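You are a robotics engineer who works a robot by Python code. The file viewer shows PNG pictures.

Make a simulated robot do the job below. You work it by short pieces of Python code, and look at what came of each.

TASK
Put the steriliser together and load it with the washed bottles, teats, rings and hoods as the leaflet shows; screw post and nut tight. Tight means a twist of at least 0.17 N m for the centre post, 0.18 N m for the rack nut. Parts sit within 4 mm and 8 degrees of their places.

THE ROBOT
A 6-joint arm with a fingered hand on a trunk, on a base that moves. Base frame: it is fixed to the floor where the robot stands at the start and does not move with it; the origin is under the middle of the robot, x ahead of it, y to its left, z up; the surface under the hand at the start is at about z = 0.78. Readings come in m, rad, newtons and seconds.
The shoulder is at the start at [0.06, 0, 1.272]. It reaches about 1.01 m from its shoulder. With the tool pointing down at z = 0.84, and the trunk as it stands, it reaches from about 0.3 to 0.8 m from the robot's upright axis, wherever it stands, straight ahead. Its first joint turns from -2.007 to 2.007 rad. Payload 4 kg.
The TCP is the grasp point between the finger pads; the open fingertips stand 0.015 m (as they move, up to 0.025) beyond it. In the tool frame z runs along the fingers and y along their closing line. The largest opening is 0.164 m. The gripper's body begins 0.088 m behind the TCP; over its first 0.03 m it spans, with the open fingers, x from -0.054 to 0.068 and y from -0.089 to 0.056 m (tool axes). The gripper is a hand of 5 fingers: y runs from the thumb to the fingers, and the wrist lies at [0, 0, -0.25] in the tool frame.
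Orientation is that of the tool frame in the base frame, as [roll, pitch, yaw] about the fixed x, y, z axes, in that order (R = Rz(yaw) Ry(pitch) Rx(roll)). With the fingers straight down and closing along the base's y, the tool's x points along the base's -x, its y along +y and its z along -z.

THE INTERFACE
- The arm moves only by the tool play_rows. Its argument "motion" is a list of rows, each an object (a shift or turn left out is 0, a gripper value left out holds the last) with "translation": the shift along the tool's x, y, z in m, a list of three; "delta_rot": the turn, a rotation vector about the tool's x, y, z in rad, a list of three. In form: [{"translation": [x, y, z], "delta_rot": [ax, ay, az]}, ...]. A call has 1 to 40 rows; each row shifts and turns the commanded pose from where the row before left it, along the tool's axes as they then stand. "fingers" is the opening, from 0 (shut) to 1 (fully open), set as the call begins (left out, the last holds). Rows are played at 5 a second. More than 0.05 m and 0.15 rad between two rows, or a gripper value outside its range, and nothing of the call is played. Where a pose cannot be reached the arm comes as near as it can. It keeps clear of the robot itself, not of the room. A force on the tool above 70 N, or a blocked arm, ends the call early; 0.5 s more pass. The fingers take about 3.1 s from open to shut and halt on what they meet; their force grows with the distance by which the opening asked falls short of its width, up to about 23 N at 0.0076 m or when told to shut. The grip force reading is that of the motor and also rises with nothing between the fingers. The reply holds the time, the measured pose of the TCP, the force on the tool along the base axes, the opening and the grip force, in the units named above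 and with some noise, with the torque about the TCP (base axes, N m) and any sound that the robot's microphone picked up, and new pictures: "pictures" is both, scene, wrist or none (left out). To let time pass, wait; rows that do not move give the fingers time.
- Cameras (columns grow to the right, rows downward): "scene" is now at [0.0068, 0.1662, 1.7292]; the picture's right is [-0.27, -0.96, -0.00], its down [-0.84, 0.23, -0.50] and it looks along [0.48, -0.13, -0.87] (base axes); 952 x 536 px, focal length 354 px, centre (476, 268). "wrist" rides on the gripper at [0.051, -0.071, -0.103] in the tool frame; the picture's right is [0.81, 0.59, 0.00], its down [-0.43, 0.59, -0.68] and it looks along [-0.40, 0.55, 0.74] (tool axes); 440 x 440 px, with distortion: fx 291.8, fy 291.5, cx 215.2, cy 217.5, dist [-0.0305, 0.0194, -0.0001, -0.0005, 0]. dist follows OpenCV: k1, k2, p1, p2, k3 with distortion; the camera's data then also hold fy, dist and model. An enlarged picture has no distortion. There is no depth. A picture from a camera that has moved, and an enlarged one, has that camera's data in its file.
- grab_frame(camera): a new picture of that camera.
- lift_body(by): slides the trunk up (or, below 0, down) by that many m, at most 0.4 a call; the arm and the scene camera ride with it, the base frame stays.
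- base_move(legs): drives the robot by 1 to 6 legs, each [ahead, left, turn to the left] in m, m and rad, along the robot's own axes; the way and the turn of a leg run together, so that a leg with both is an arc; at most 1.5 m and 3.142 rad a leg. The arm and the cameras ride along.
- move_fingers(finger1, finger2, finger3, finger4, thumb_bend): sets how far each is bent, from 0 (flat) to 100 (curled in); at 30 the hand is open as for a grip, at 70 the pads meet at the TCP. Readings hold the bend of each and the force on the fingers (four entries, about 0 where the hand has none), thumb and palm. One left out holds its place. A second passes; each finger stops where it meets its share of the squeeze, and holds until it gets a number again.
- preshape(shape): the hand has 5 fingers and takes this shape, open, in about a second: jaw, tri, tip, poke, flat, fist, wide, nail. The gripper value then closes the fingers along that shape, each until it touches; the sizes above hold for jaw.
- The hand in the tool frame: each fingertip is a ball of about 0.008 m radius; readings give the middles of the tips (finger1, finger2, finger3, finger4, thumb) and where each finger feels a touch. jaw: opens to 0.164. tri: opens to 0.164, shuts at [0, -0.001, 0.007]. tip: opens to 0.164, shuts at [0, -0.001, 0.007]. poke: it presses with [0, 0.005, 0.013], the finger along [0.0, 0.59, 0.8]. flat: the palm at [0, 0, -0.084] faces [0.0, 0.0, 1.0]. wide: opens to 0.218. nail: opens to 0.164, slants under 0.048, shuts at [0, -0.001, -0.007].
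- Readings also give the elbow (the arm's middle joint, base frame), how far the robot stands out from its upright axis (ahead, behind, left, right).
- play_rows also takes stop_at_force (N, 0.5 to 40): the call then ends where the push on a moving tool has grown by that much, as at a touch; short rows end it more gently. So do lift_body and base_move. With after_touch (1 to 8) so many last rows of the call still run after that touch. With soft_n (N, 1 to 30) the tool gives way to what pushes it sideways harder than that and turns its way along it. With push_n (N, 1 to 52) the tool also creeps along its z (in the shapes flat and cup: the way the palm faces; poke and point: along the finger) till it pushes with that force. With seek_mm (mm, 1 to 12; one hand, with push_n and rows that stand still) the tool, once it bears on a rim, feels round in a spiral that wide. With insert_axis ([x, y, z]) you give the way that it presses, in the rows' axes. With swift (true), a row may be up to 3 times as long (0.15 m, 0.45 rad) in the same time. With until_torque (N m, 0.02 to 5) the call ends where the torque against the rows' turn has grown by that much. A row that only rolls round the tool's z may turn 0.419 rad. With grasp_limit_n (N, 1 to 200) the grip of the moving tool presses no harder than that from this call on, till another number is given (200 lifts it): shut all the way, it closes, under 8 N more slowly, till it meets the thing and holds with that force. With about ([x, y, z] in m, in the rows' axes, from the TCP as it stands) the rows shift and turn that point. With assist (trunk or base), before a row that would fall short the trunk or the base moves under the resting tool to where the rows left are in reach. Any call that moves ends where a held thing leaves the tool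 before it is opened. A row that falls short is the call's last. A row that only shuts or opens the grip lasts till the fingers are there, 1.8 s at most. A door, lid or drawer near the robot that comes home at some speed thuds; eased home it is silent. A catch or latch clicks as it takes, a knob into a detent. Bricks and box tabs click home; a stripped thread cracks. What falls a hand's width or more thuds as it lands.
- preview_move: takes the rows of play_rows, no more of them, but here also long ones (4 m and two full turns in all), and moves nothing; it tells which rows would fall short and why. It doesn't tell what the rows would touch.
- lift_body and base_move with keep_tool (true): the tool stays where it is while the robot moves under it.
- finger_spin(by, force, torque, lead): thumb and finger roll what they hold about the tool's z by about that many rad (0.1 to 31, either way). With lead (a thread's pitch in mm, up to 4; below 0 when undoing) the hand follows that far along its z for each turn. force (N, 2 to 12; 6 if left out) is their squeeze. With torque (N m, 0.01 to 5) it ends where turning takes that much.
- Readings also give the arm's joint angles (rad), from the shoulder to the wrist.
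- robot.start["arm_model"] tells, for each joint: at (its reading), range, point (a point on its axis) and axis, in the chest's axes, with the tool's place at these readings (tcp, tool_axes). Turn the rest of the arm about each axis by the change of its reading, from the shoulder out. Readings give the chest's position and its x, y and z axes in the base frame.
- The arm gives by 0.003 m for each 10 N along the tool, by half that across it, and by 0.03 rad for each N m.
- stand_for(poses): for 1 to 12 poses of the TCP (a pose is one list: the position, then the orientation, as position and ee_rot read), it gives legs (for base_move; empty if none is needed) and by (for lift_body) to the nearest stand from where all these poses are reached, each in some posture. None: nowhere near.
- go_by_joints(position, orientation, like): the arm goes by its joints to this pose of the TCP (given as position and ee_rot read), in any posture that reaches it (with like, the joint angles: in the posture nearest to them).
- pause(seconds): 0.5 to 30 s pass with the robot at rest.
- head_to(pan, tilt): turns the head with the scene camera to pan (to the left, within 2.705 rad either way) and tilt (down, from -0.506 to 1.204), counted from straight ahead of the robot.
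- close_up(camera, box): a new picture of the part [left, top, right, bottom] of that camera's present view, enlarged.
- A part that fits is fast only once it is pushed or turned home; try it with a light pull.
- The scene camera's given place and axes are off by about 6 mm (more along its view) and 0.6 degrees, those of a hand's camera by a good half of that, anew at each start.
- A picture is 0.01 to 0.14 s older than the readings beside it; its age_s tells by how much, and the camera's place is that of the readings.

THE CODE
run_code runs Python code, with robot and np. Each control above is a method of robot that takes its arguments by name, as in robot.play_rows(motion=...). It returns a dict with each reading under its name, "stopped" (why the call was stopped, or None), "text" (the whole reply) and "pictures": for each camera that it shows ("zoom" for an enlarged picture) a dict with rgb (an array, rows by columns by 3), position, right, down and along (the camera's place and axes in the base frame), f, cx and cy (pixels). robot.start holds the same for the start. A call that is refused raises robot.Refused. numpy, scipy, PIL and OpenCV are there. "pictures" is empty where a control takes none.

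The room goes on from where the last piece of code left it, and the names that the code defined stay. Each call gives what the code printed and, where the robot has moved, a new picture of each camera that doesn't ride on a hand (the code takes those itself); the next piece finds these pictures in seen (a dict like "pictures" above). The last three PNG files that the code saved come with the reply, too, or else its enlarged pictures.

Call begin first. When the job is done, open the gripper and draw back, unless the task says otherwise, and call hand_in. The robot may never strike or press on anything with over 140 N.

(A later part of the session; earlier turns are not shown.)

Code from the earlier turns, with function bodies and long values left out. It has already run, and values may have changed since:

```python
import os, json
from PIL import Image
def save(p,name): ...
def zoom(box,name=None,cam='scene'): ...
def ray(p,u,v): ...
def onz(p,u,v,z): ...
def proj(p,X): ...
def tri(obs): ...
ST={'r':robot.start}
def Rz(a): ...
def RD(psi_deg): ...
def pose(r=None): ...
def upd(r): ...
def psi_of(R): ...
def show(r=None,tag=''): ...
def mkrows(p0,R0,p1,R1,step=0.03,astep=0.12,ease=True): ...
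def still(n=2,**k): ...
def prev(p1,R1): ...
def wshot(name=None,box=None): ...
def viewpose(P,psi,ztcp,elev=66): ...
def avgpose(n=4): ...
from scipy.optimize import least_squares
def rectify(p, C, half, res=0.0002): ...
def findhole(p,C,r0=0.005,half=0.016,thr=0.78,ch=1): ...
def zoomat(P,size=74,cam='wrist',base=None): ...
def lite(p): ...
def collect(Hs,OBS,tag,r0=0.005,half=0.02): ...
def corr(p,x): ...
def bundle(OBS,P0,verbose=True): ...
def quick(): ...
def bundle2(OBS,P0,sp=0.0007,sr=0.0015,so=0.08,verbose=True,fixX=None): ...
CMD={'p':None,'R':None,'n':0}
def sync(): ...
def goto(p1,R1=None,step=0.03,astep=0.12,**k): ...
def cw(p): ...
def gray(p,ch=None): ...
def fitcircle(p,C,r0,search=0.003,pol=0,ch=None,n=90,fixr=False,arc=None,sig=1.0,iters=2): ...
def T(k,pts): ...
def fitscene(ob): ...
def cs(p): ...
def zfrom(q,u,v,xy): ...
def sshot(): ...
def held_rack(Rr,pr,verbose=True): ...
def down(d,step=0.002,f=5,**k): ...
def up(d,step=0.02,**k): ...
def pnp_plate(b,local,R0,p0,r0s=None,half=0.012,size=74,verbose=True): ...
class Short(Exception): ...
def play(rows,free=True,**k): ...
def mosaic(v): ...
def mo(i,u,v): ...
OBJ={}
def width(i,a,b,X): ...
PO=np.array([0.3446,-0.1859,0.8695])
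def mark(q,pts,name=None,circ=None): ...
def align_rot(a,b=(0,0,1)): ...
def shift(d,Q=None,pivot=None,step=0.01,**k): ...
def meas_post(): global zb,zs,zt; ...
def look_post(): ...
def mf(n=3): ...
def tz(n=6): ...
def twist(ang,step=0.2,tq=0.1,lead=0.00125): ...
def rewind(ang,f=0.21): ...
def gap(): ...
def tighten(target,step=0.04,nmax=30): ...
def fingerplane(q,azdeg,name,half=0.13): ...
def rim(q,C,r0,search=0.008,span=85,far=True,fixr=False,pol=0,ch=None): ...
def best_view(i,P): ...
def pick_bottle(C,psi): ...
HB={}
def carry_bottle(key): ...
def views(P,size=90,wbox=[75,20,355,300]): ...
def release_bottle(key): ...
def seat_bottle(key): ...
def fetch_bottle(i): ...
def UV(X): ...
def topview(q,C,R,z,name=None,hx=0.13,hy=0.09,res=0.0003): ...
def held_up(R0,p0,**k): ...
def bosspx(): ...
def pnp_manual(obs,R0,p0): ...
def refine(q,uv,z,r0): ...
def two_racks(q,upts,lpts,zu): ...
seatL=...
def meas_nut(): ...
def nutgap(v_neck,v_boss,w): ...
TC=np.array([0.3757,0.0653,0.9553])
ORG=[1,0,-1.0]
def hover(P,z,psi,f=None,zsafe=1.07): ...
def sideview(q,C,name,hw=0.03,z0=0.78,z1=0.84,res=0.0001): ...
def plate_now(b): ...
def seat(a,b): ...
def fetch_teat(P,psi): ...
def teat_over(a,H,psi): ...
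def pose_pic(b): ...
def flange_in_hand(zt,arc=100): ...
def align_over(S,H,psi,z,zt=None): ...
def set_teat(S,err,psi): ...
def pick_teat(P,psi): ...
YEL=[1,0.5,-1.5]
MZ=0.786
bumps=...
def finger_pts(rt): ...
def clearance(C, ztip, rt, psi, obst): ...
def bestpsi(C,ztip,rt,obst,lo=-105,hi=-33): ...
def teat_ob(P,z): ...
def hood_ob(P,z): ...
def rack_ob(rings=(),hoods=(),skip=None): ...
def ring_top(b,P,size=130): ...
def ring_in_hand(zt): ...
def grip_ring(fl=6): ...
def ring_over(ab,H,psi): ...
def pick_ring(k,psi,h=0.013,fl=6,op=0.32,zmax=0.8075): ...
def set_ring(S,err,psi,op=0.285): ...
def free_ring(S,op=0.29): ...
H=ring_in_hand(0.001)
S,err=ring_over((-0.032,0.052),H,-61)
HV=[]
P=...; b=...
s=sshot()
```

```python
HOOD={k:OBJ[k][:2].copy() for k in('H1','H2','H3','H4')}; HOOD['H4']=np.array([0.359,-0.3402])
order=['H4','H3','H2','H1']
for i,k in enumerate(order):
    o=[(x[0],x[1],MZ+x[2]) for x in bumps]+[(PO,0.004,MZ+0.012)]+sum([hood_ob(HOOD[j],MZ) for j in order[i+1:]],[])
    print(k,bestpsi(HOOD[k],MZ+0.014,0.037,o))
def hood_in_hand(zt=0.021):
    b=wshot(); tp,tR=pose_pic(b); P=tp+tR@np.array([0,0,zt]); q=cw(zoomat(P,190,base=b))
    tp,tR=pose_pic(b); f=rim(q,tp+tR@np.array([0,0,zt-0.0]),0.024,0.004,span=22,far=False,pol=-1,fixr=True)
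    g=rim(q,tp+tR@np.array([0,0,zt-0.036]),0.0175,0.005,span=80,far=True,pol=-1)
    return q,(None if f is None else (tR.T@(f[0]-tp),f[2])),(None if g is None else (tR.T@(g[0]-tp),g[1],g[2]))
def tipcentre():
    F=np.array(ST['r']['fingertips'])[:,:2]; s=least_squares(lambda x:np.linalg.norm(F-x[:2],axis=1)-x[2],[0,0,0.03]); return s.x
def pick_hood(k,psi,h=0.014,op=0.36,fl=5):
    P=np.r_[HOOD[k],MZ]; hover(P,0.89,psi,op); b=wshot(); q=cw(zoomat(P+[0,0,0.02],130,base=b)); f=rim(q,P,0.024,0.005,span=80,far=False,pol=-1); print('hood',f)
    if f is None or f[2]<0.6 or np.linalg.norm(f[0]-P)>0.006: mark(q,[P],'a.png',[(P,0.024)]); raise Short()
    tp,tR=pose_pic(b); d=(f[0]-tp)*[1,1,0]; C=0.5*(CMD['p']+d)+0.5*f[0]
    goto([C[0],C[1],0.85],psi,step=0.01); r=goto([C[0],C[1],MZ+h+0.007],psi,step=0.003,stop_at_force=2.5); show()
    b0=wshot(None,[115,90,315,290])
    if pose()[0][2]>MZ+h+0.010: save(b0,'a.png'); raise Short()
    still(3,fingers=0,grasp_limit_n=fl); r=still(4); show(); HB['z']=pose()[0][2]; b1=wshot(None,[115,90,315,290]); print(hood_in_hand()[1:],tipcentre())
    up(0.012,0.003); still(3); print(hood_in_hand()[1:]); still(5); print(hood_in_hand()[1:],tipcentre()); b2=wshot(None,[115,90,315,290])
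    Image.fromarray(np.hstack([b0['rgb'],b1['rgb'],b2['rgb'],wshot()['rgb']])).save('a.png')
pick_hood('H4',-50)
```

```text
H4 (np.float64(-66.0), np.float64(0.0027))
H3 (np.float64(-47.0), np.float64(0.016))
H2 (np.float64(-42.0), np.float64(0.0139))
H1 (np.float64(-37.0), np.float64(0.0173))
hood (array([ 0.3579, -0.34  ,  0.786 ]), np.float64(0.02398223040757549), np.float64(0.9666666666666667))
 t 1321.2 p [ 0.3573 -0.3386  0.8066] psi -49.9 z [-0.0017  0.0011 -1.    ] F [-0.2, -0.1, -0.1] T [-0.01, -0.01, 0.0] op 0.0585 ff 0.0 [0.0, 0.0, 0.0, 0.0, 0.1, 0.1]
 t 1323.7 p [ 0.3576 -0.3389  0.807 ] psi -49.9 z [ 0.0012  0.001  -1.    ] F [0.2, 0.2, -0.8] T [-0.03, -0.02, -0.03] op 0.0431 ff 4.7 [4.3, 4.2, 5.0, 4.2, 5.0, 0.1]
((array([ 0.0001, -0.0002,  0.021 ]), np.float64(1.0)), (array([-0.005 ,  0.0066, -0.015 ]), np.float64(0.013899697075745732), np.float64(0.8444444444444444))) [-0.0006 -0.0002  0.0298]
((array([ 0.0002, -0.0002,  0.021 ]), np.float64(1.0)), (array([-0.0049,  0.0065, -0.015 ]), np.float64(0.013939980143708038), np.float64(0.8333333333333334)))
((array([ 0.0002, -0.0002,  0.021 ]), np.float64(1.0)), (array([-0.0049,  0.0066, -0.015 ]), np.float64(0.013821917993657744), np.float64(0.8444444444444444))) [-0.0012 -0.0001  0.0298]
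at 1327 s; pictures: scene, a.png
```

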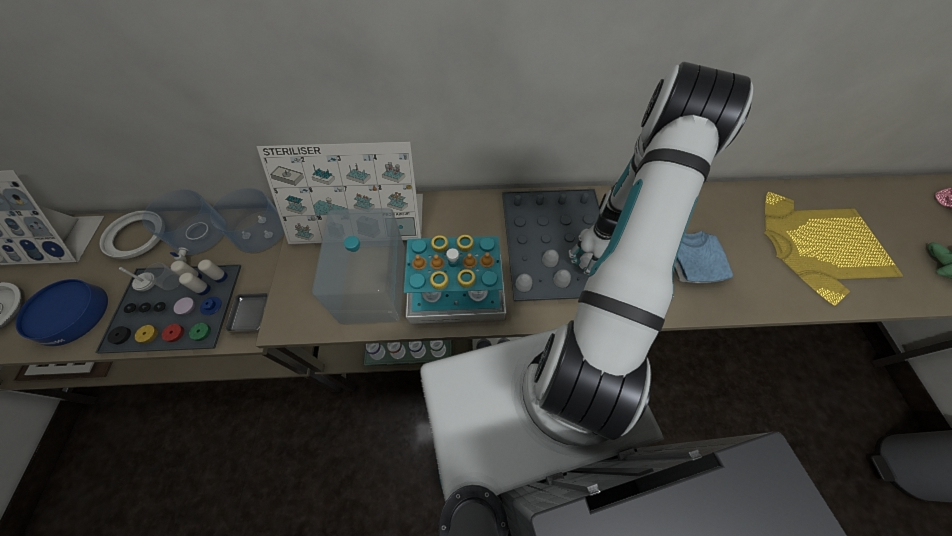

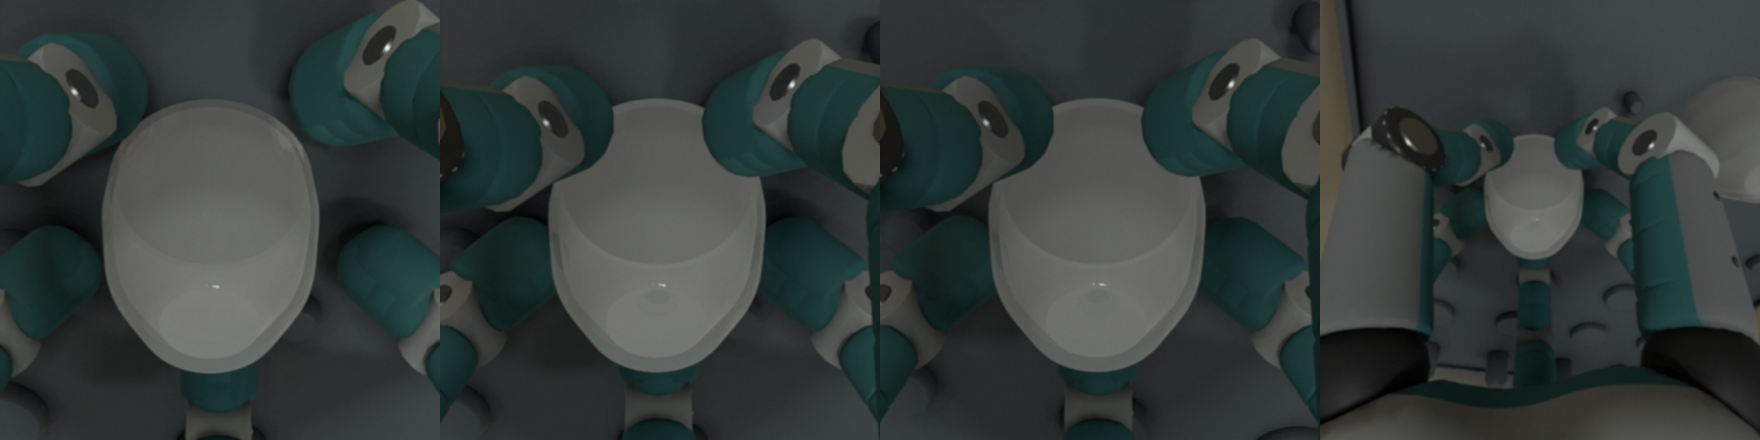

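```python
def hood_over(ab,psi):
    S=seat(*ab); hover(S,1.025,psi); q,f,g=hood_in_hand(); tc=tipcentre(); print('in hand',f,tc)
    Hh=np.array([0.6*f[0][0]+0.4*tc[0],0.6*f[0][1]+0.4*tc[1],0.021])
    b,err,N,Sn=align_over(S,Hh,psi,1.02)
    q=cw(zoomat(S+[0,0,0.012],150,base=b)); fs=rim(q,S,0.0205,0.003,span=50,far=False,pol=1,ch=1,fixr=True); print('seat seen',None if fs is None else (fs[0]-Sn,fs[2]))
    Image.fromarray(np.hstack([b['rgb'],mark(q,[Sn],None,[(Sn,0.0205),(N,0.024)])])).save('b.png'); return S,err
def set_hood(S,err,psi,op=0.325):
    zexp=HB['z']+0.1695
    shift(err+[0,0,-0.02],step=0.005); r=down(CMD['p'][2]-(zexp-0.003),0.001,1.8); show(); z=pose()[0][2]; print('expected',zexp,hood_in_hand()[1:])
    i0=wshot(None,[115,90,315,290])
    if z>zexp+0.0035: save(i0,'a.png'); raise Short()
    free_hood(S,op,i0)
def free_hood(S,op,i0):
    still(3,fingers=op); still(1); i1=wshot(None,[115,90,315,290]); show()
    up(0.035,0.004); up(0.045,0.01,fingers=0.4); still(2)
    b=wshot(); r=plate_now(b); d=0 if r is None else r[0]; q=cw(zoomat(S+[0,0,0.02],130,base=b)); f=rim(q,S,0.024,0.004,span=80,far=False,pol=-1,ch=0); print('hood off',f[0]-S-d,f[1:],r)
    Image.fromarray(np.hstack([i0['rgb'],i1['rgb'],mark(q,[S+d+[0,0,0.043]],None,[(S+d,0.024)]),b['rgb']])).save('c.png')
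S,err=hood_over((0.088,-0.05),-51)
```

```text
in hand (array([-0.0002,  0.    ,  0.021 ]), np.float64(0.9888888888888889)) [-0.001   0.0004  0.0295]
plate (array([-0.0013,  0.0013,  0.    ]), 2) err [-0.0023 -0.0001 -0.    ] reading-pic [ 0.0002 -0.0006  0.0007]
seat seen (array([-0.    , -0.0003,  0.    ]), np.float64(0.5333333333333333))
at 1338 s; pictures: scene, b.png
```

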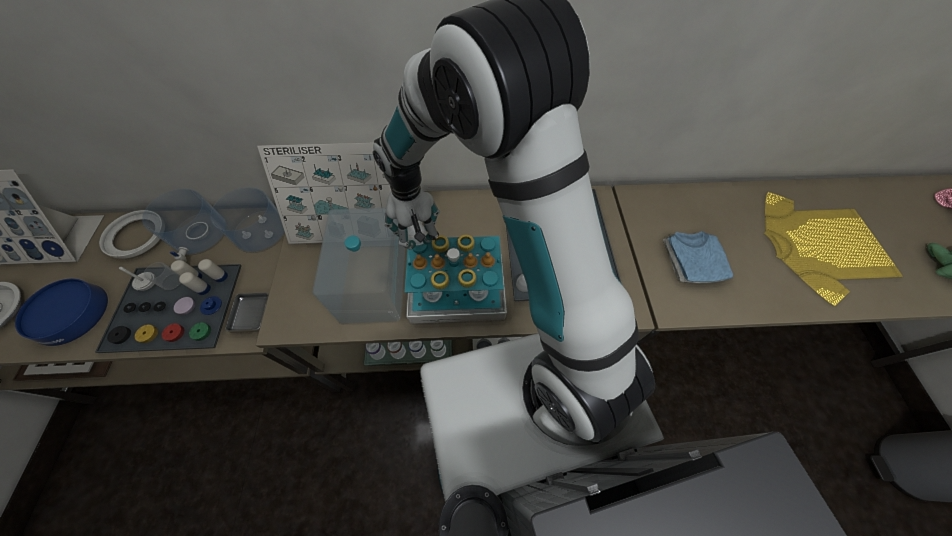

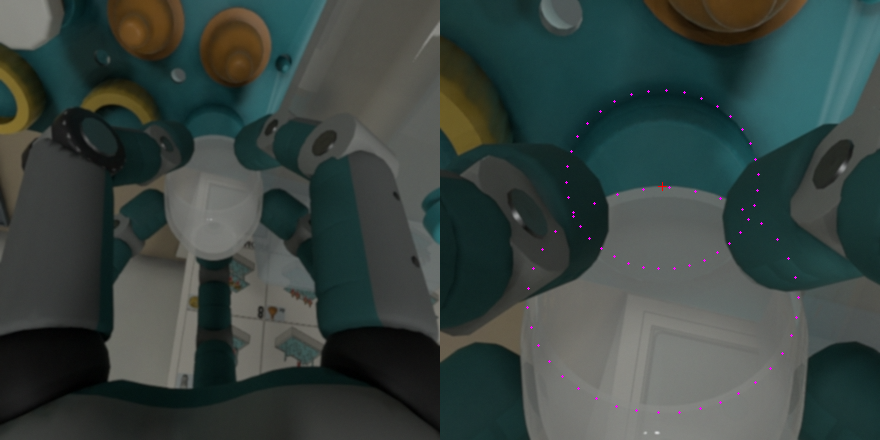

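```python
set_hood(S,err*0.8,-51)
```

```text
STOPPED: stopped in row 26: the force on the tool changed by as much as was asked; the commanded pose now lies on the row's line, as far along as the tool got
 t 1345.5 p [0.443  0.1396 0.9786] psi -51.0 z [-0.0019  0.0049 -1.    ] F [-0.8, -0.4, 1.1] T [0.01, 0.02, 0.03] op 0.0429 ff 5.1 [3.8, 4.2, 5.0, 5.3, 5.0, 0.0]
expected 0.9765 ((array([0.0001, 0.0003, 0.021 ]), np.float64(1.0)), (array([-0.0051,  0.0077, -0.015 ]), np.float64(0.013586756257817844), np.float64(0.7)))
 t 1347.4 p [0.443  0.1397 0.9782] psi -51.0 z [-0.0019  0.0049 -1.    ] F [-0.3, 0.0, -0.4] T [0.0, -0.02, 0.02] op 0.0513 ff 0.0 [0.0, 0.2, 0.1, 0.0, 0.0, 0.0]
hood off [0.0001 0.0004 0.    ] (np.float64(0.024260215189694782), np.float64(0.9777777777777777)) (array([-0.0007,  0.0003,  0.    ]), 2)
at 1352 s; pictures: scene, c.png
```

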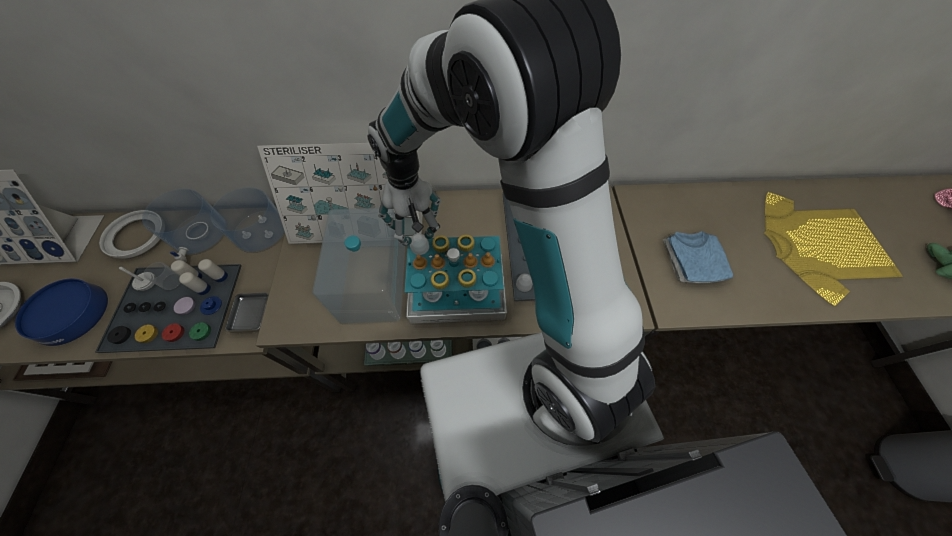

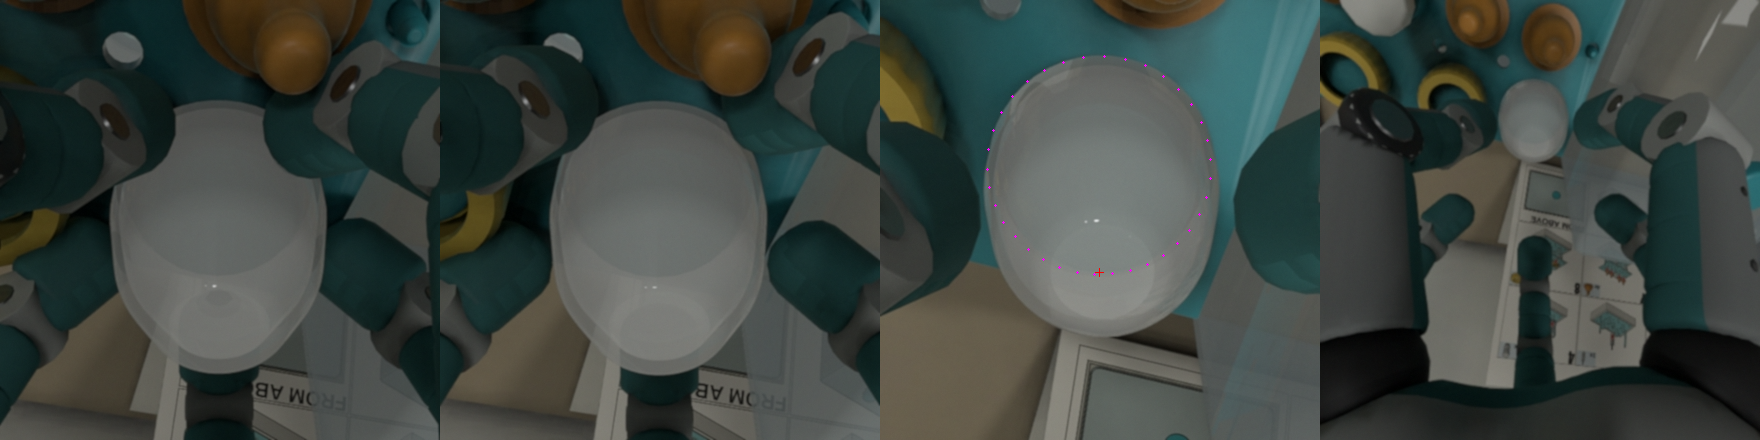

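```python
pick_hood('H3',-47); S,err=hood_over((0.088,0.05),-48)
```

```text
hood (array([ 0.4032, -0.2395,  0.786 ]), np.float64(0.023949711912378647), np.float64(0.9777777777777777))
 t 1365.6 p [ 0.4021 -0.2396  0.8079] psi -47.3 z [-0.0005 -0.0018 -1.    ] F [-0.3, 1.0, 0.7] T [-0.01, 0.0, 0.04] op 0.0591 ff 0.1 [0.0, 0.0, 0.0, 0.1, 0.0, 0.0]
 t 1368.1 p [ 0.4021 -0.2396  0.808 ] psi -47.3 z [-0.0005 -0.0018 -1.    ] F [0.3, -0.3, 0.9] T [-0.02, 0.03, 0.01] op 0.0428 ff 5.3 [4.4, 4.6, 4.9, 4.2, 4.7, 0.1]
((array([ 0.0006, -0.0003,  0.021 ]), np.float64(0.9888888888888889)), (array([-0.0038,  0.0054, -0.015 ]), np.float64(0.013862769718818032), np.float64(0.8777777777777778))) [-0.0002  0.0005  0.0294]
((array([ 0.0007, -0.0005,  0.021 ]), np.float64(1.0)), (array([-0.0041,  0.0052, -0.015 ]), np.float64(0.013708753868718537), np.float64(0.8)))
((array([ 0.0007, -0.0005,  0.021 ]), np.float64(1.0)), (array([-0.004 ,  0.0052, -0.015 ]), np.float64(0.013770065235820765), np.float64(0.8))) [-0.0003  0.0008  0.0291]
in hand (array([ 0.0007, -0.0005,  0.021 ]), np.float64(0.9888888888888889)) [-0.0005  0.0007  0.0293]
plate (array([-0.0022, -0.0017,  0.    ]), 1) err [ 0.0021  0.0003 -0.    ] reading-pic [ 0.0024  0.0014 -0.0009]
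seat seen (array([-0.0018, -0.0014,  0.    ]), np.float64(0.4111111111111111))
at 1382 s; pictures: scene, a.png, b.png
```

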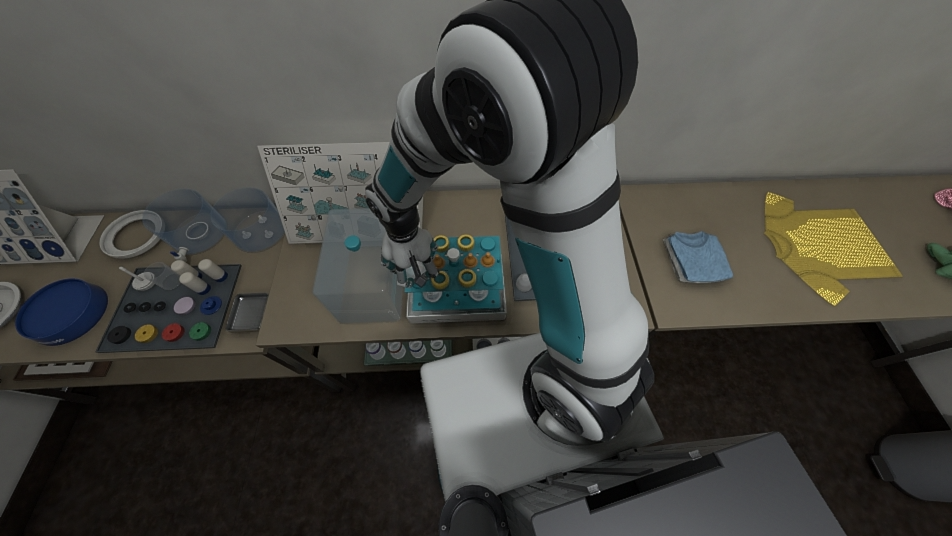

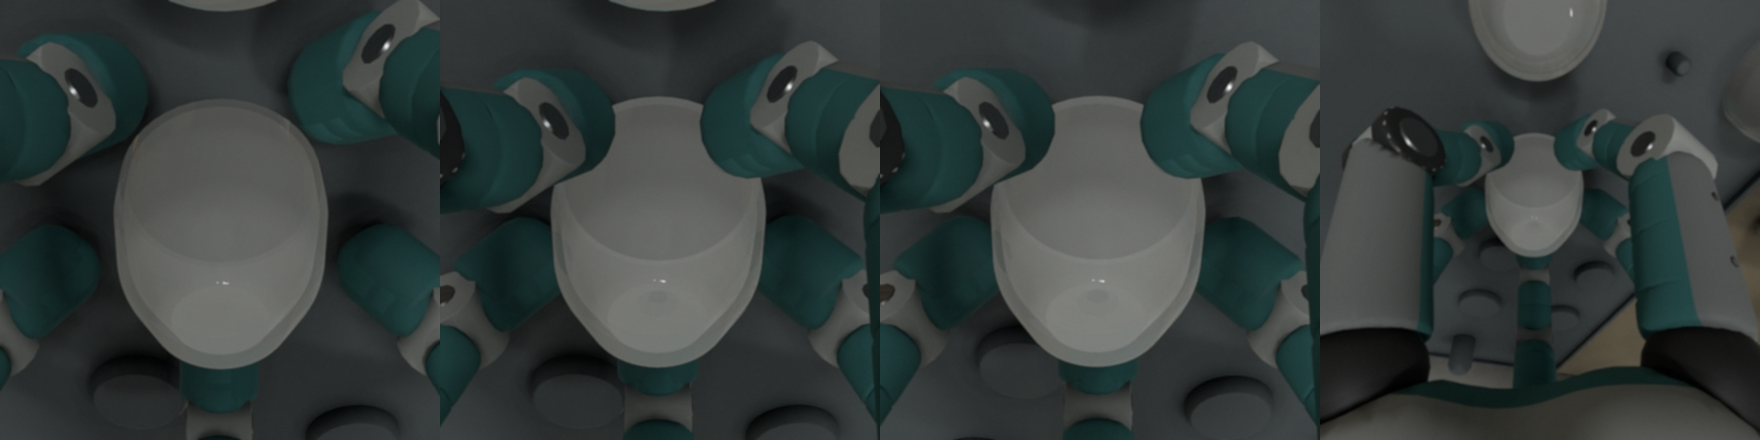

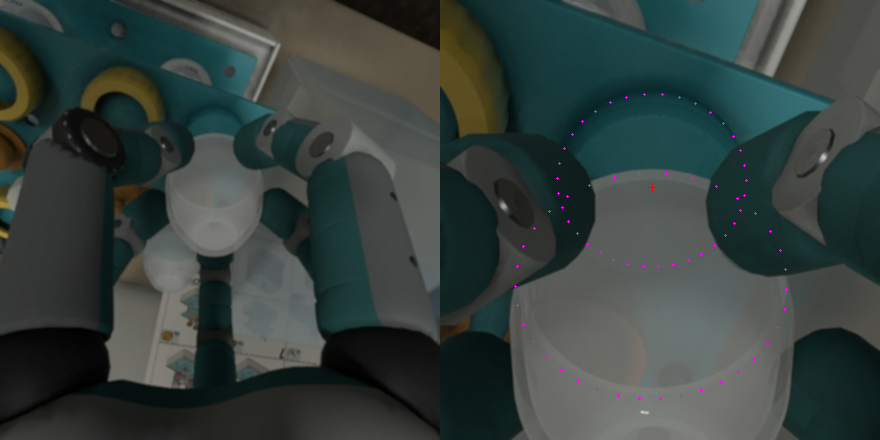

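```python
set_hood(S,np.array([0.0008,-0.0005,0]),-48)
pick_hood('H2',-42); S,err=hood_over((-0.088,-0.05),-84)
```

```text
STOPPED: stopped in row 23: the force on the tool changed by as much as was asked; the commanded pose now lies on the row's line, as far along as the tool got
 t 1389.0 p [0.3467 0.1633 0.9785] psi -47.8 z [ 0.0008 -0.0033 -1.    ] F [0.1, -0.5, 0.6] T [0.03, 0.0, -0.02] op 0.042 ff 5.1 [4.7, 4.8, 6.5, 3.8, 4.6, 0.0]
expected 0.9775 ((array([ 0.0006, -0.0003,  0.021 ]), np.float64(0.9888888888888889)), (array([-0.0042,  0.0058, -0.015 ]), np.float64(0.013451990954321062), np.float64(0.7888888888888889)))
 t 1390.8 p [0.3466 0.1633 0.9782] psi -47.8 z [ 0.0008 -0.0033 -1.    ] F [0.6, -0.2, -0.4] T [-0.02, 0.01, -0.02] op 0.0526 ff 0.0 [0.0, 0.0, 0.1, 0.0, 0.0, 0.0]
hood off [0.0012 0.0003 0.    ] (np.float64(0.024253361487720792), np.float64(0.9666666666666667)) (array([-0.0016, -0.0008,  0.    ]), 1)
hood (array([ 0.3302, -0.2471,  0.786 ]), np.float64(0.02410047124765981), np.float64(0.9555555555555556))
 t 1408.6 p [ 0.3301 -0.2471  0.8069] psi -42.0 z [ 0.0002  0.0047 -1.    ] F [0.3, 0.6, 0.5] T [-0.02, -0.01, 0.0] op 0.0588 ff 0.1 [0.1, 0.0, 0.0, 0.0, 0.1, 0.0]
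 t 1411.1 p [ 0.3301 -0.2471  0.807 ] psi -42.0 z [ 0.0002  0.0047 -1.    ] F [0.0, -0.2, -0.1] T [0.01, 0.02, 0.01] op 0.0438 ff 5.2 [4.7, 4.7, 4.4, 4.7, 4.4, 0.0]
((array([-0.0001, -0.0004,  0.021 ]), np.float64(1.0)), (array([-0.0054,  0.0067, -0.015 ]), np.float64(0.013897592669076763), np.float64(0.8333333333333334))) [-0.0006 -0.0001  0.0295]
((array([ 0.0001, -0.0003,  0.021 ]), np.float64(1.0)), (array([-0.0051,  0.0068, -0.015 ]), np.float64(0.013977731739151598), np.float64(0.8222222222222222)))
((array([ 0.0001, -0.0003,  0.021 ]), np.float64(1.0)), (array([-0.0051,  0.0068, -0.015 ]), np.float64(0.014015524694450795), np.float64(0.8333333333333334))) [-0.0003 -0.0001  0.0296]
in hand (array([-0.0001, -0.0001,  0.021 ]), np.float64(1.0)) [-0.0003  0.0002  0.0295]
plate (array([ 0.0012, -0.0011,  0.    ]), 2) err [ 0.0014  0.0006 -0.    ] reading-pic [-0.0006  0.0015 -0.0012]
seat seen (array([ 0.0006, -0.0008,  0.    ]), np.float64(0.9666666666666667))
at 1424 s; pictures: scene, c.png, a.png, b.png
```

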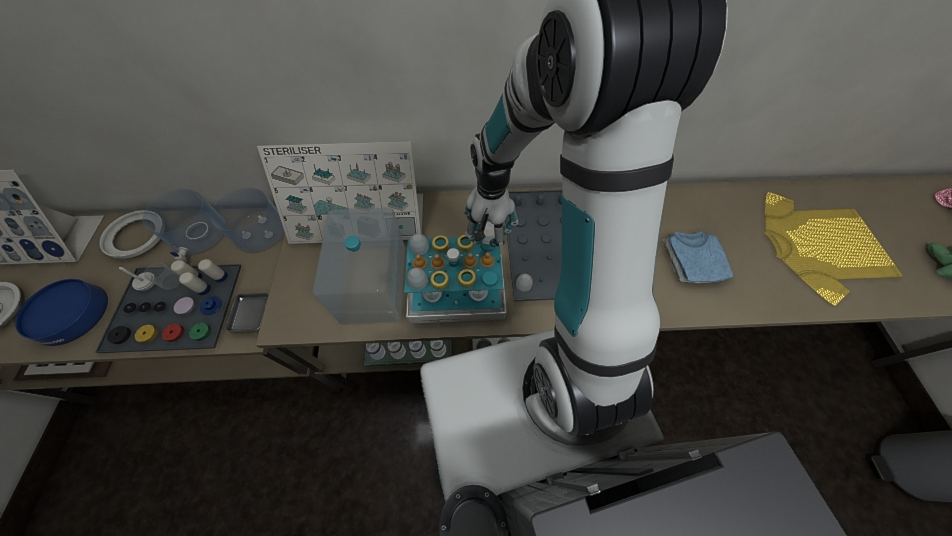

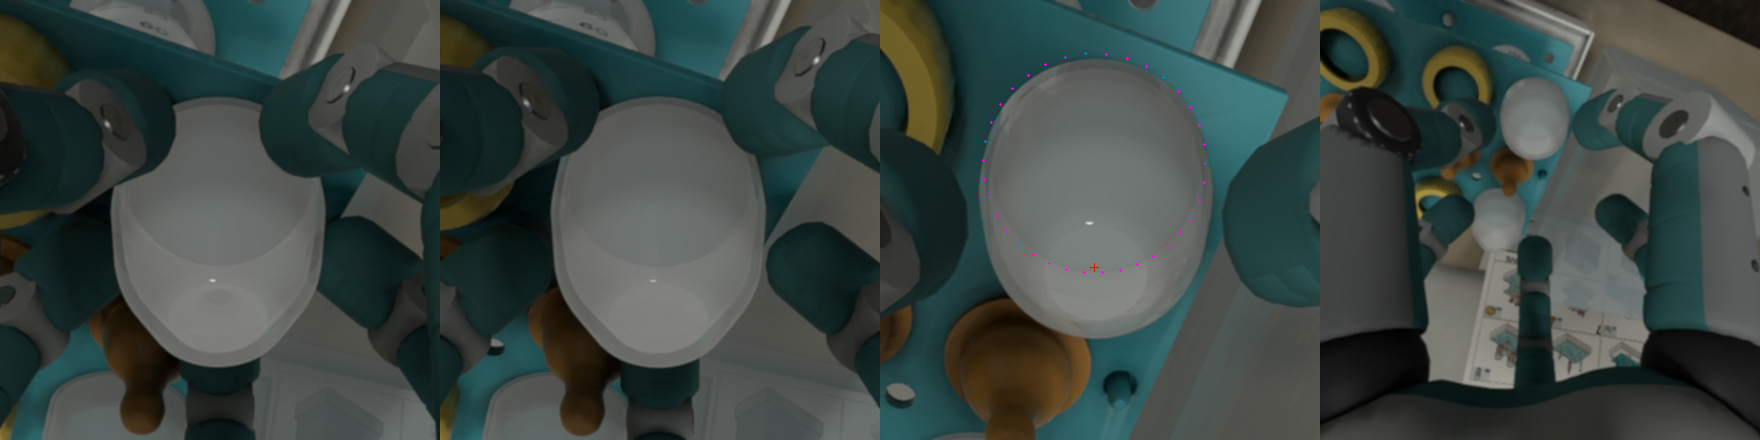

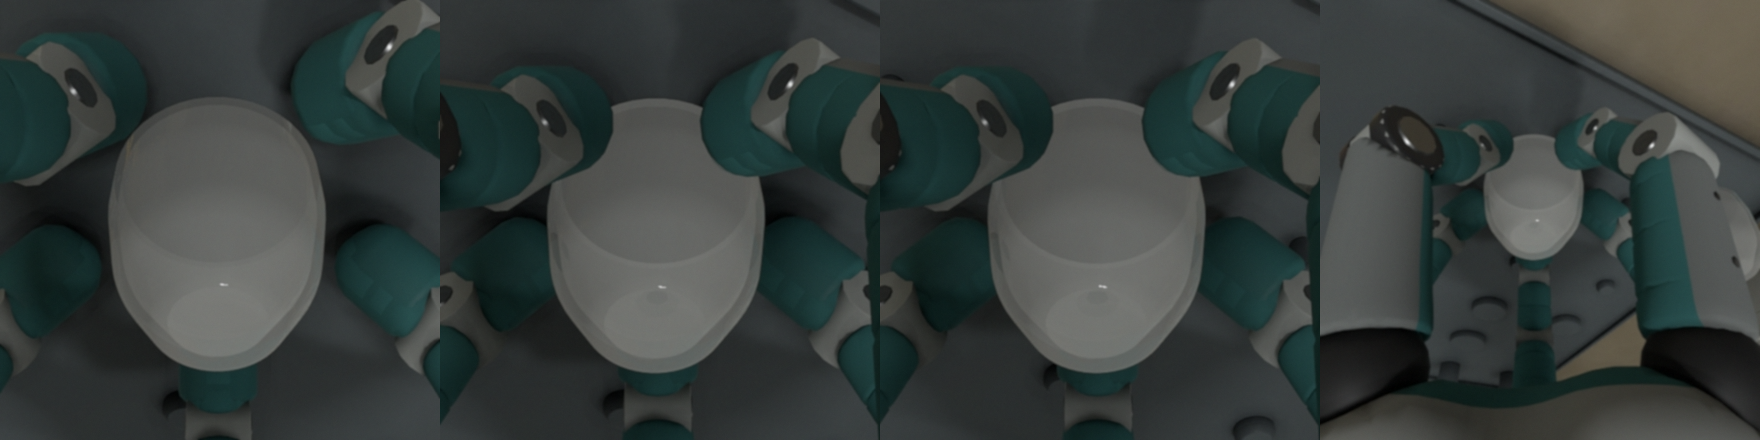

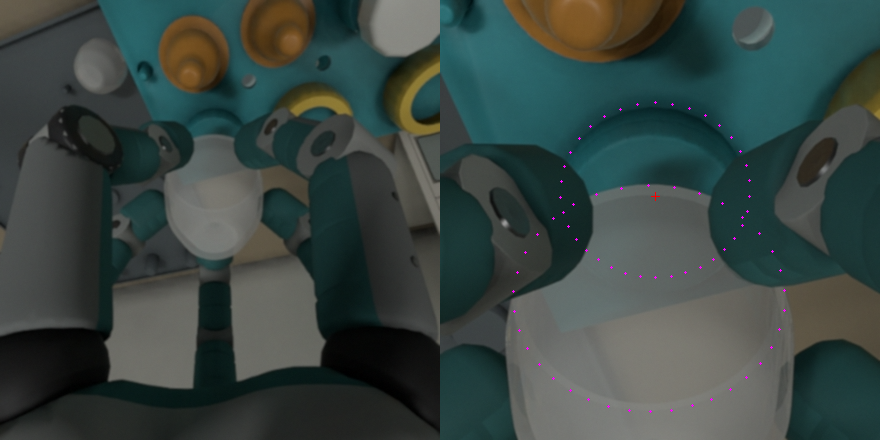

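```python
set_hood(S,np.array([0.0016,0.0001,0]),-84)
print(UV(np.r_[HOOD['H1'],0.8]),UV(seat(-0.12,0.05)))
HOOD['H1']=np.array([0.3445,-0.134])
pick_hood('H1',-13); S,err=hood_over((-0.088,0.05),-87)
```

```text
STOPPED: stopped in row 24: the force on the tool changed by as much as was asked; the commanded pose now lies on the row's line, as far along as the tool got
 t 1430.6 p [ 0.4049 -0.032   0.978 ] psi -83.8 z [-0.0018  0.0018 -1.    ] F [-0.6, -0.6, 0.6] T [0.01, -0.03, 0.01] op 0.043 ff 5.0 [4.2, 4.9, 4.2, 4.2, 4.0, 0.1]
expected 0.9765 ((array([-0.0001, -0.0003,  0.021 ]), np.float64(0.9888888888888889)), (array([-0.005 ,  0.0066, -0.015 ]), np.float64(0.013886110239138206), np.float64(0.8555555555555555)))
 t 1432.4 p [ 0.4049 -0.032   0.9779] psi -83.8 z [-0.0008  0.0019 -1.    ] F [0.2, 0.4, 0.0] T [-0.03, 0.06, 0.01] op 0.0514 ff 0.1 [0.0, 0.1, 0.1, 0.0, 0.1, 0.0]
hood off [ 0.0004 -0.0012  0.    ] (np.float64(0.02434972347327693), np.float64(0.9777777777777777)) (array([0.0007, 0.0008, 0.    ]), 2)
[[ 0.3668 -0.0557  0.8   ]] [[0.3002 0.0276 0.9553]]
hood (array([ 0.3456, -0.1325,  0.786 ]), np.float64(0.024154497904747784), np.float64(0.9777777777777777))
 t 1450.4 p [ 0.3452 -0.1351  0.8067] psi -13.2 z [-0.004   0.0003 -1.    ] F [-0.2, -0.6, 0.7] T [0.04, 0.01, 0.01] op 0.0582 ff 0.1 [0.1, 0.6, 0.1, 0.1, 0.1, 0.0]
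 t 1452.9 p [ 0.3453 -0.1351  0.8066] psi -13.1 z [-0.004   0.0003 -1.    ] F [0.1, -0.3, -1.0] T [0.01, 0.02, -0.03] op 0.0439 ff 5.1 [4.3, 4.6, 3.9, 4.3, 4.2, 0.1]
((array([0.0007, 0.0002, 0.021 ]), np.float64(1.0)), (array([-0.0046,  0.0071, -0.015 ]), np.float64(0.014017915161402827), np.float64(0.8444444444444444))) [0.0003 0.0008 0.0293]
((array([0.0006, 0.0003, 0.021 ]), np.float64(1.0)), (array([-0.0046,  0.0074, -0.015 ]), np.float64(0.013876865708098715), np.float64(0.8222222222222222)))
((array([0.0006, 0.0003, 0.021 ]), np.float64(1.0)), (array([-0.0046,  0.0074, -0.015 ]), np.float64(0.01389730114424246), np.float64(0.8222222222222222))) [0.0001 0.0007 0.0294]
in hand (array([0.0004, 0.0002, 0.021 ]), np.float64(0.9777777777777777)) [0.0003 0.0006 0.0293]
plate (array([ 0.0005, -0.    ,  0.    ]), 1) err [-0.0001 -0.0013 -0.    ] reading-pic [0.     0.0001 0.0009]
seat seen (array([ 0.0003, -0.0007,  0.    ]), np.float64(0.9222222222222223))
at 1465 s; pictures: scene, c.png, a.png, b.png
```

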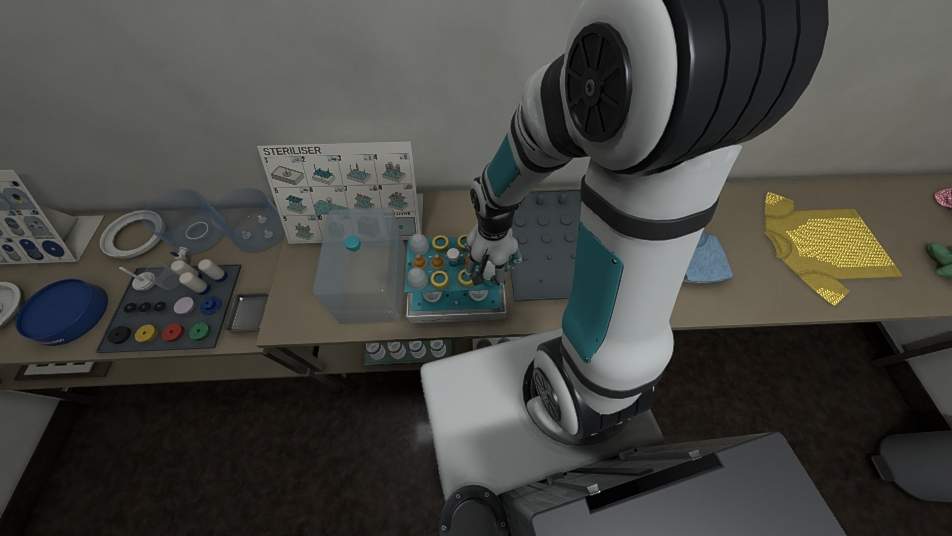

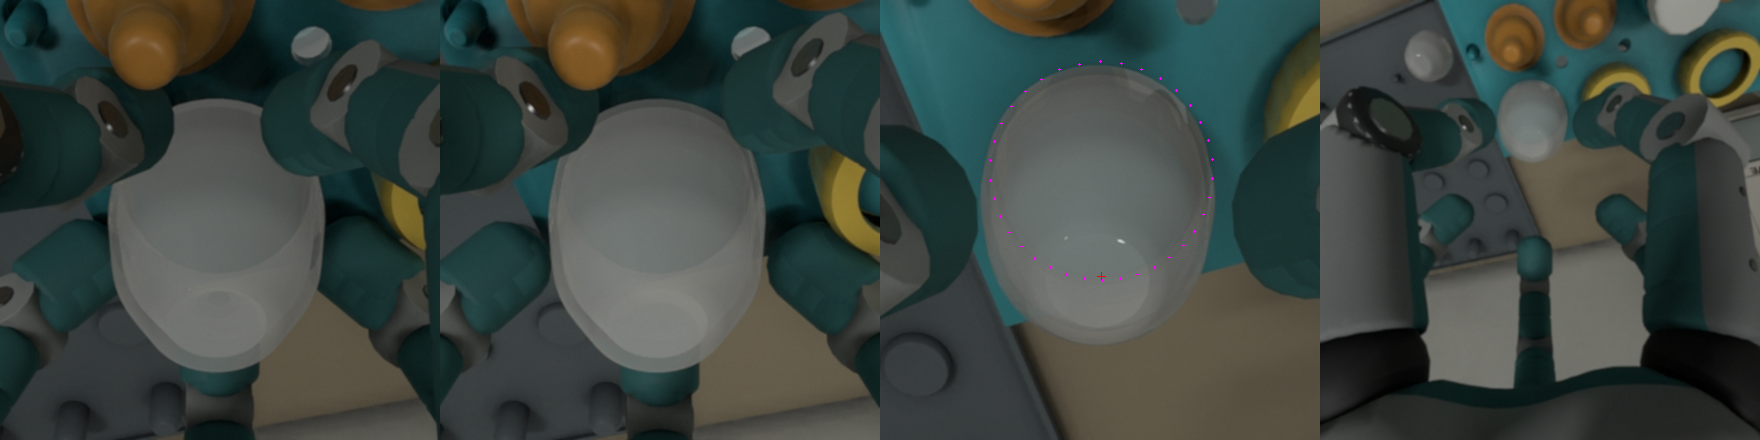

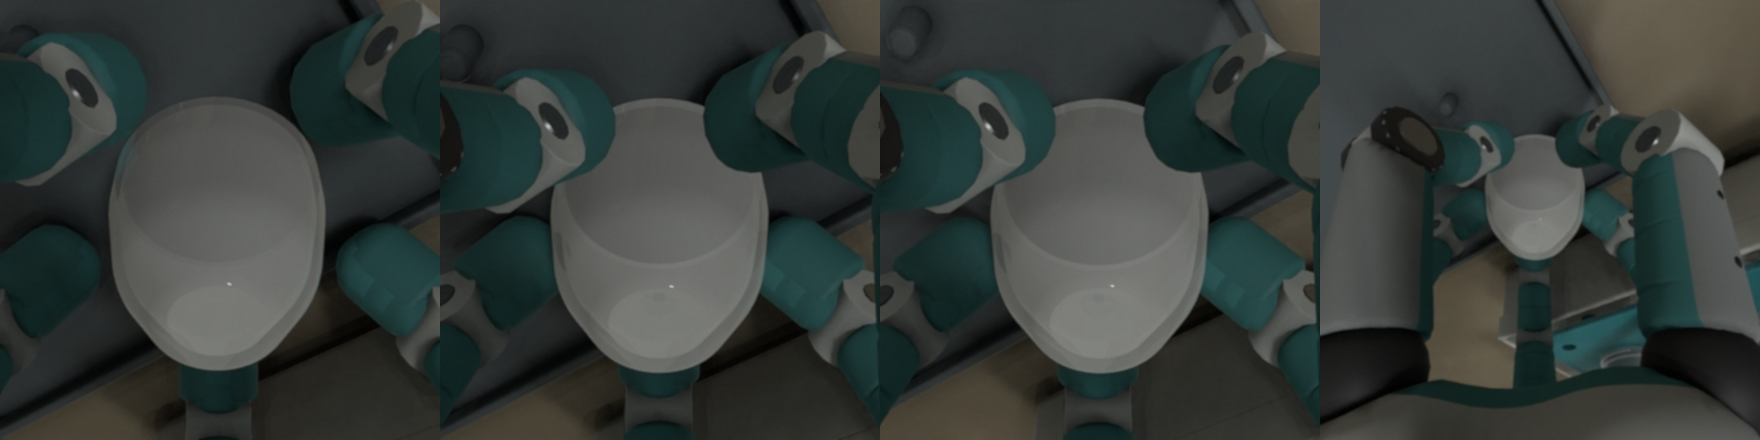

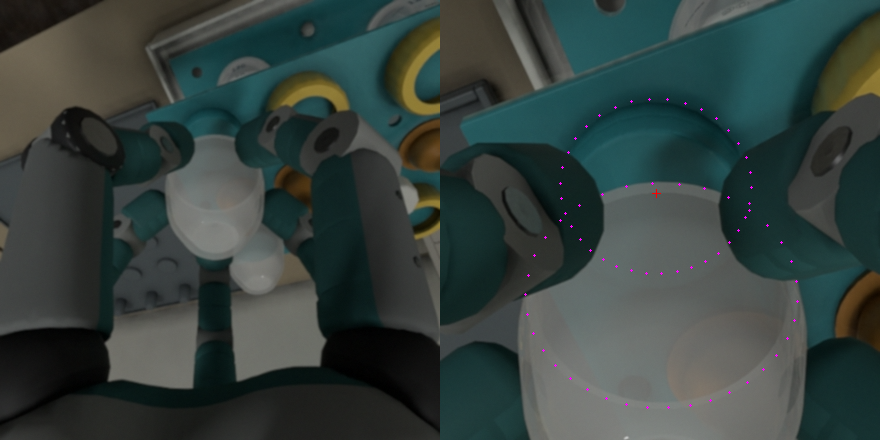

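```python
set_hood(S,np.array([0.0,-0.0014,0]),-87)
goto([TC[0],TC[1],1.13],-87); upd(robot.preshape(shape='tri')); still(2,fingers=1)
FV=[]; found={}
for psi in (-15,-67,-120,-175):
    goto(viewpose(TC+[0,0,0.015],psi,1.15,70),psi); still(2); b=wshot(); r=plate_now(b); d=np.zeros(3) if r is None else r[0]; print(psi,r)
    FV.append(wshot(None,[65,0,365,300]))
    for k in seatL:
        for ab in seatL[k]:
            S_=seat(*ab)+d; z=zoomat(S_+[0,0,0.015],80,base=b)
            if z is None: continue
            q=cw(z)
            if k=='T': f=rim(q,S_+[0,0,0.003],0.0181,0.004,span=100,far=False,pol=-1,ch=ORG)
            elif k=='R':
                az=np.degrees(np.arctan2(*(q['position']-S_)[[1,0]])); f=fitcircle(q,S_+[0,0,0.0185],0.0144,0.004,pol=1,ch=YEL,arc=(az-75,az+75),iters=3)
            else: f=rim(q,S_,0.024,0.004,span=70,far=False,pol=-1,ch=0)
            if f is not None and f[2]>0.6:
                q2=dict(q); q2['position']=q['position']-d; found.setdefault((k,ab),[]).append((q2,*proj(q,f[0])[0]))
for (k,ab),ob in found.items():
    if len(ob)>1: X,e=tri(ob); print(k,ab,(X-seat(*ab))*1000,e)
Image.fromarray(np.hstack([v['rgb'] for v in FV])).save('a.png')
```

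```text
STOPPED: stopped in row 24: the force on the tool changed by as much as was asked; the commanded pose now lies on the row's line, as far along as the tool got
 t 1472.2 p [ 0.3062 -0.0098  0.9771] psi -87.0 z [ 0.0038 -0.0038 -1.    ] F [0.6, -0.3, 1.5] T [0.01, 0.01, 0.01] op 0.0441 ff 4.7 [4.8, 4.4, 4.4, 4.4, 4.1, 0.0]
expected 0.9761 ((array([0.0005, 0.0004, 0.021 ]), np.float64(1.0)), (array([ 0.0006,  0.0003, -0.015 ]), np.float64(0.01824964172566193), np.float64(0.4444444444444444)))
 t 1474.1 p [ 0.3063 -0.0098  0.9767] psi -87.0 z [ 0.0048 -0.0038 -1.    ] F [-0.1, 0.4, 0.4] T [-0.04, -0.01, -0.02] op 0.053 ff 0.0 [0.0, 0.0, 0.0, 0.0, 0.0, 0.0]
hood off [ 0.0005 -0.0008  0.    ] (np.float64(0.024207219462697636), np.float64(0.9888888888888889)) (array([0.002 , 0.0001, 0.    ]), 3)
-15 (array([-0.0003,  0.0003,  0.    ]), 7)
-67 (array([-0.0003,  0.0011,  0.    ]), 7)
-120 (array([ 0.0006, -0.0004,  0.    ]), 7)
-175 (array([-0.0001, -0.0015,  0.    ]), 8)
T (0.085, 0) [1.6948 0.8412 0.3418] [0.0001, 0.0001]
T (0.04, 0) [0.2037 0.4094 1.1415] [0.0003, 0.0002, 0.0001, 0.0002]
T (-0.04, 0) [ 0.2623 -1.5679  1.7943] [0.0, 0.0, 0.0001, 0.0001]
R (0.032, -0.052) [ 0.6444  1.1277 17.6843] [0.0002, 0.0001, 0.0001, 0.0001]
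R (0.032, 0.052) [-0.2846  2.4386 17.7008] [0.0002, 0.0001, 0.0001, 0.0001]
R (-0.032, -0.052) [ 0.9742  0.5888 17.948 ] [0.0001, 0.0001, 0.0001, 0.0001]
R (-0.032, 0.052) [ 1.8272 -0.4517 17.6497] [0.0001, 0.0, 0.0001, 0.0]
H (0.088, -0.05) [ 0.5721  0.5037 -0.815 ] [0.0002, 0.0002, 0.0001]
H (0.088, 0.05) [ 1.5251  0.7897 -1.4533] [0.0, 0.0]
H (-0.088, -0.05) [ 0.4805 -0.7773  0.2087] [0.0002, 0.0001, 0.0001, 0.0001]
T (-0.085, 0) [ 1.4009 -0.3103  2.0119] [0.0, 0.0001, 0.0001]
H (-0.088, 0.05) [ 0.4365 -0.9494 -0.1447] [0.0, 0.0001, 0.0001]
at 1494 s; pictures: scene, c.png, a.png
```

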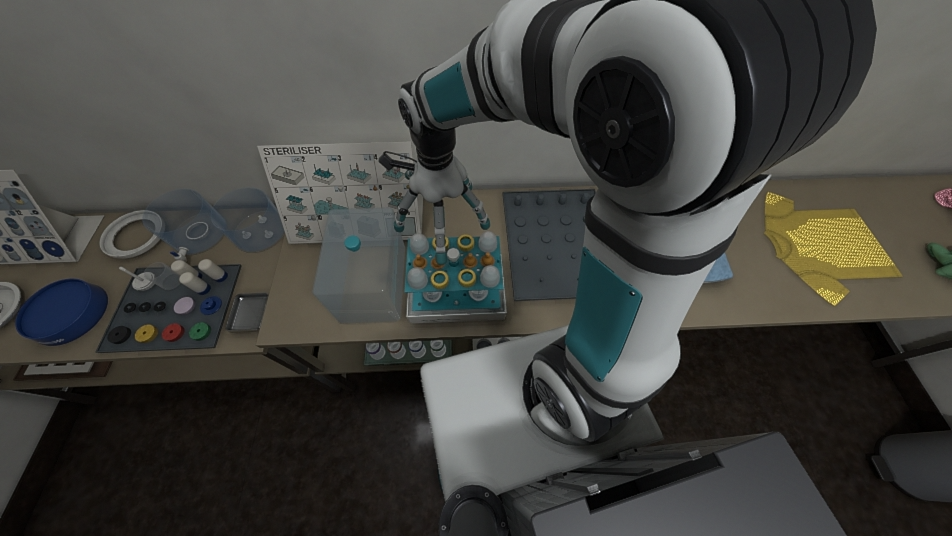

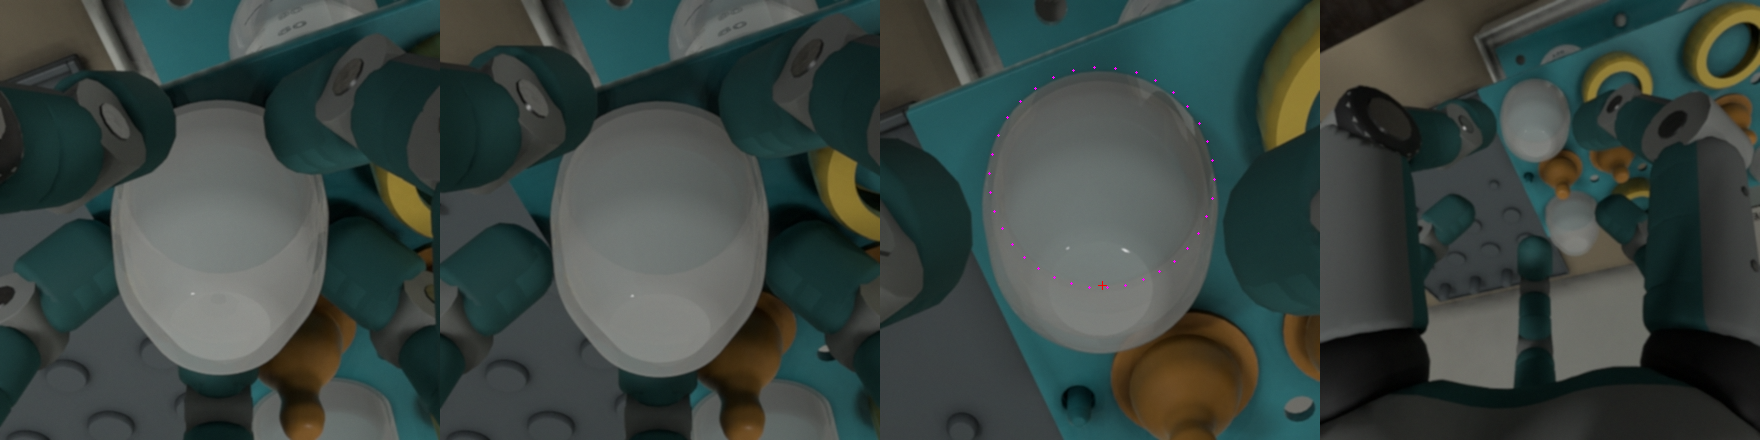

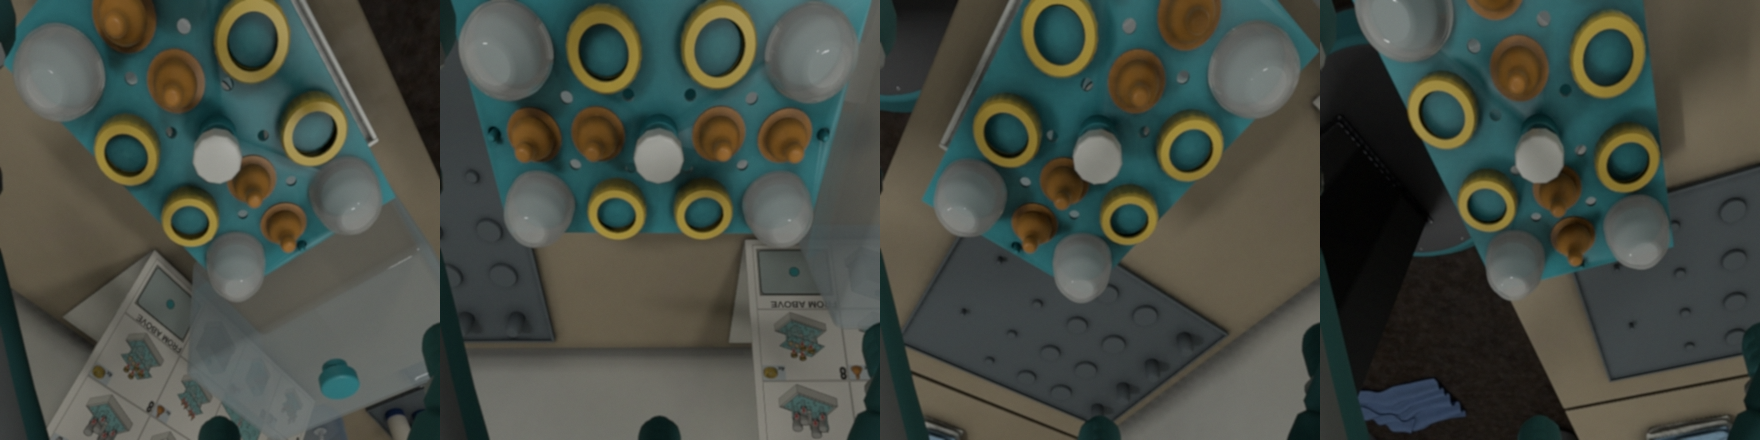

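```python
S=seat(0.032,0.052); P=S+np.array([-0.0003,0.0024,0])
goto([P[0],P[1],1.12],-76); upd(robot.preshape(shape='jaw')); still(6,fingers=0.03); still(2)
print(bestpsi(P,TC[2]+0.024,0.0105,rack_ob(seatL['R'],seatL['H'],skip=(0.032,0.052))),clearance(P,TC[2]+0.024,0.0105,-76,rack_ob(seatL['R'],seatL['H'],skip=(0.032,0.052))))
goto([P[0],P[1],1.02],-76,step=0.012); still(2); show(); print(ST['r']['fingertips'])
b=wshot(); tp,tR=pose_pic(b); q=cw(zoomat(P+[0,0,0.018],130,base=b)); f=rim(q,P,0.0217,0.004,span=60,far=False,pol=-1,ch=YEL,fixr=True); print(f,tp, f[0]-tp)
Image.fromarray(np.hstack([b['rgb'],mark(q,[P],None,[(f[0],0.0217)])])).save('a.png')
```

```text
(np.float64(-84.0), np.float64(0.0074)) 0.00479022430353526
 t 1506.8 p [0.3322 0.1097 1.0199] psi -76.1 z [-0.0001  0.0031 -1.    ] F [-0.1, 0.1, 1.2] T [-0.02, -0.02, 0.02] op 0.0049 ff 0.1 [0.1, 0.0, 0.1, 0.0, 0.0, 0.1]
[[0.0111, -0.0038, 0.0071], [0.007, 0.0096, 0.0075], [-0.0072, 0.01, 0.0086], [-0.0113, -0.0024, 0.0065], [-0.0011, -0.0137, 0.0074]]
(array([0.3329, 0.1104, 0.9553]), 0.0217, np.float64(0.9555555555555556)) [0.3323 0.1104 1.0205] [ 0.0006 -0.     -0.0652]
at 1507 s; pictures: scene, a.png
```

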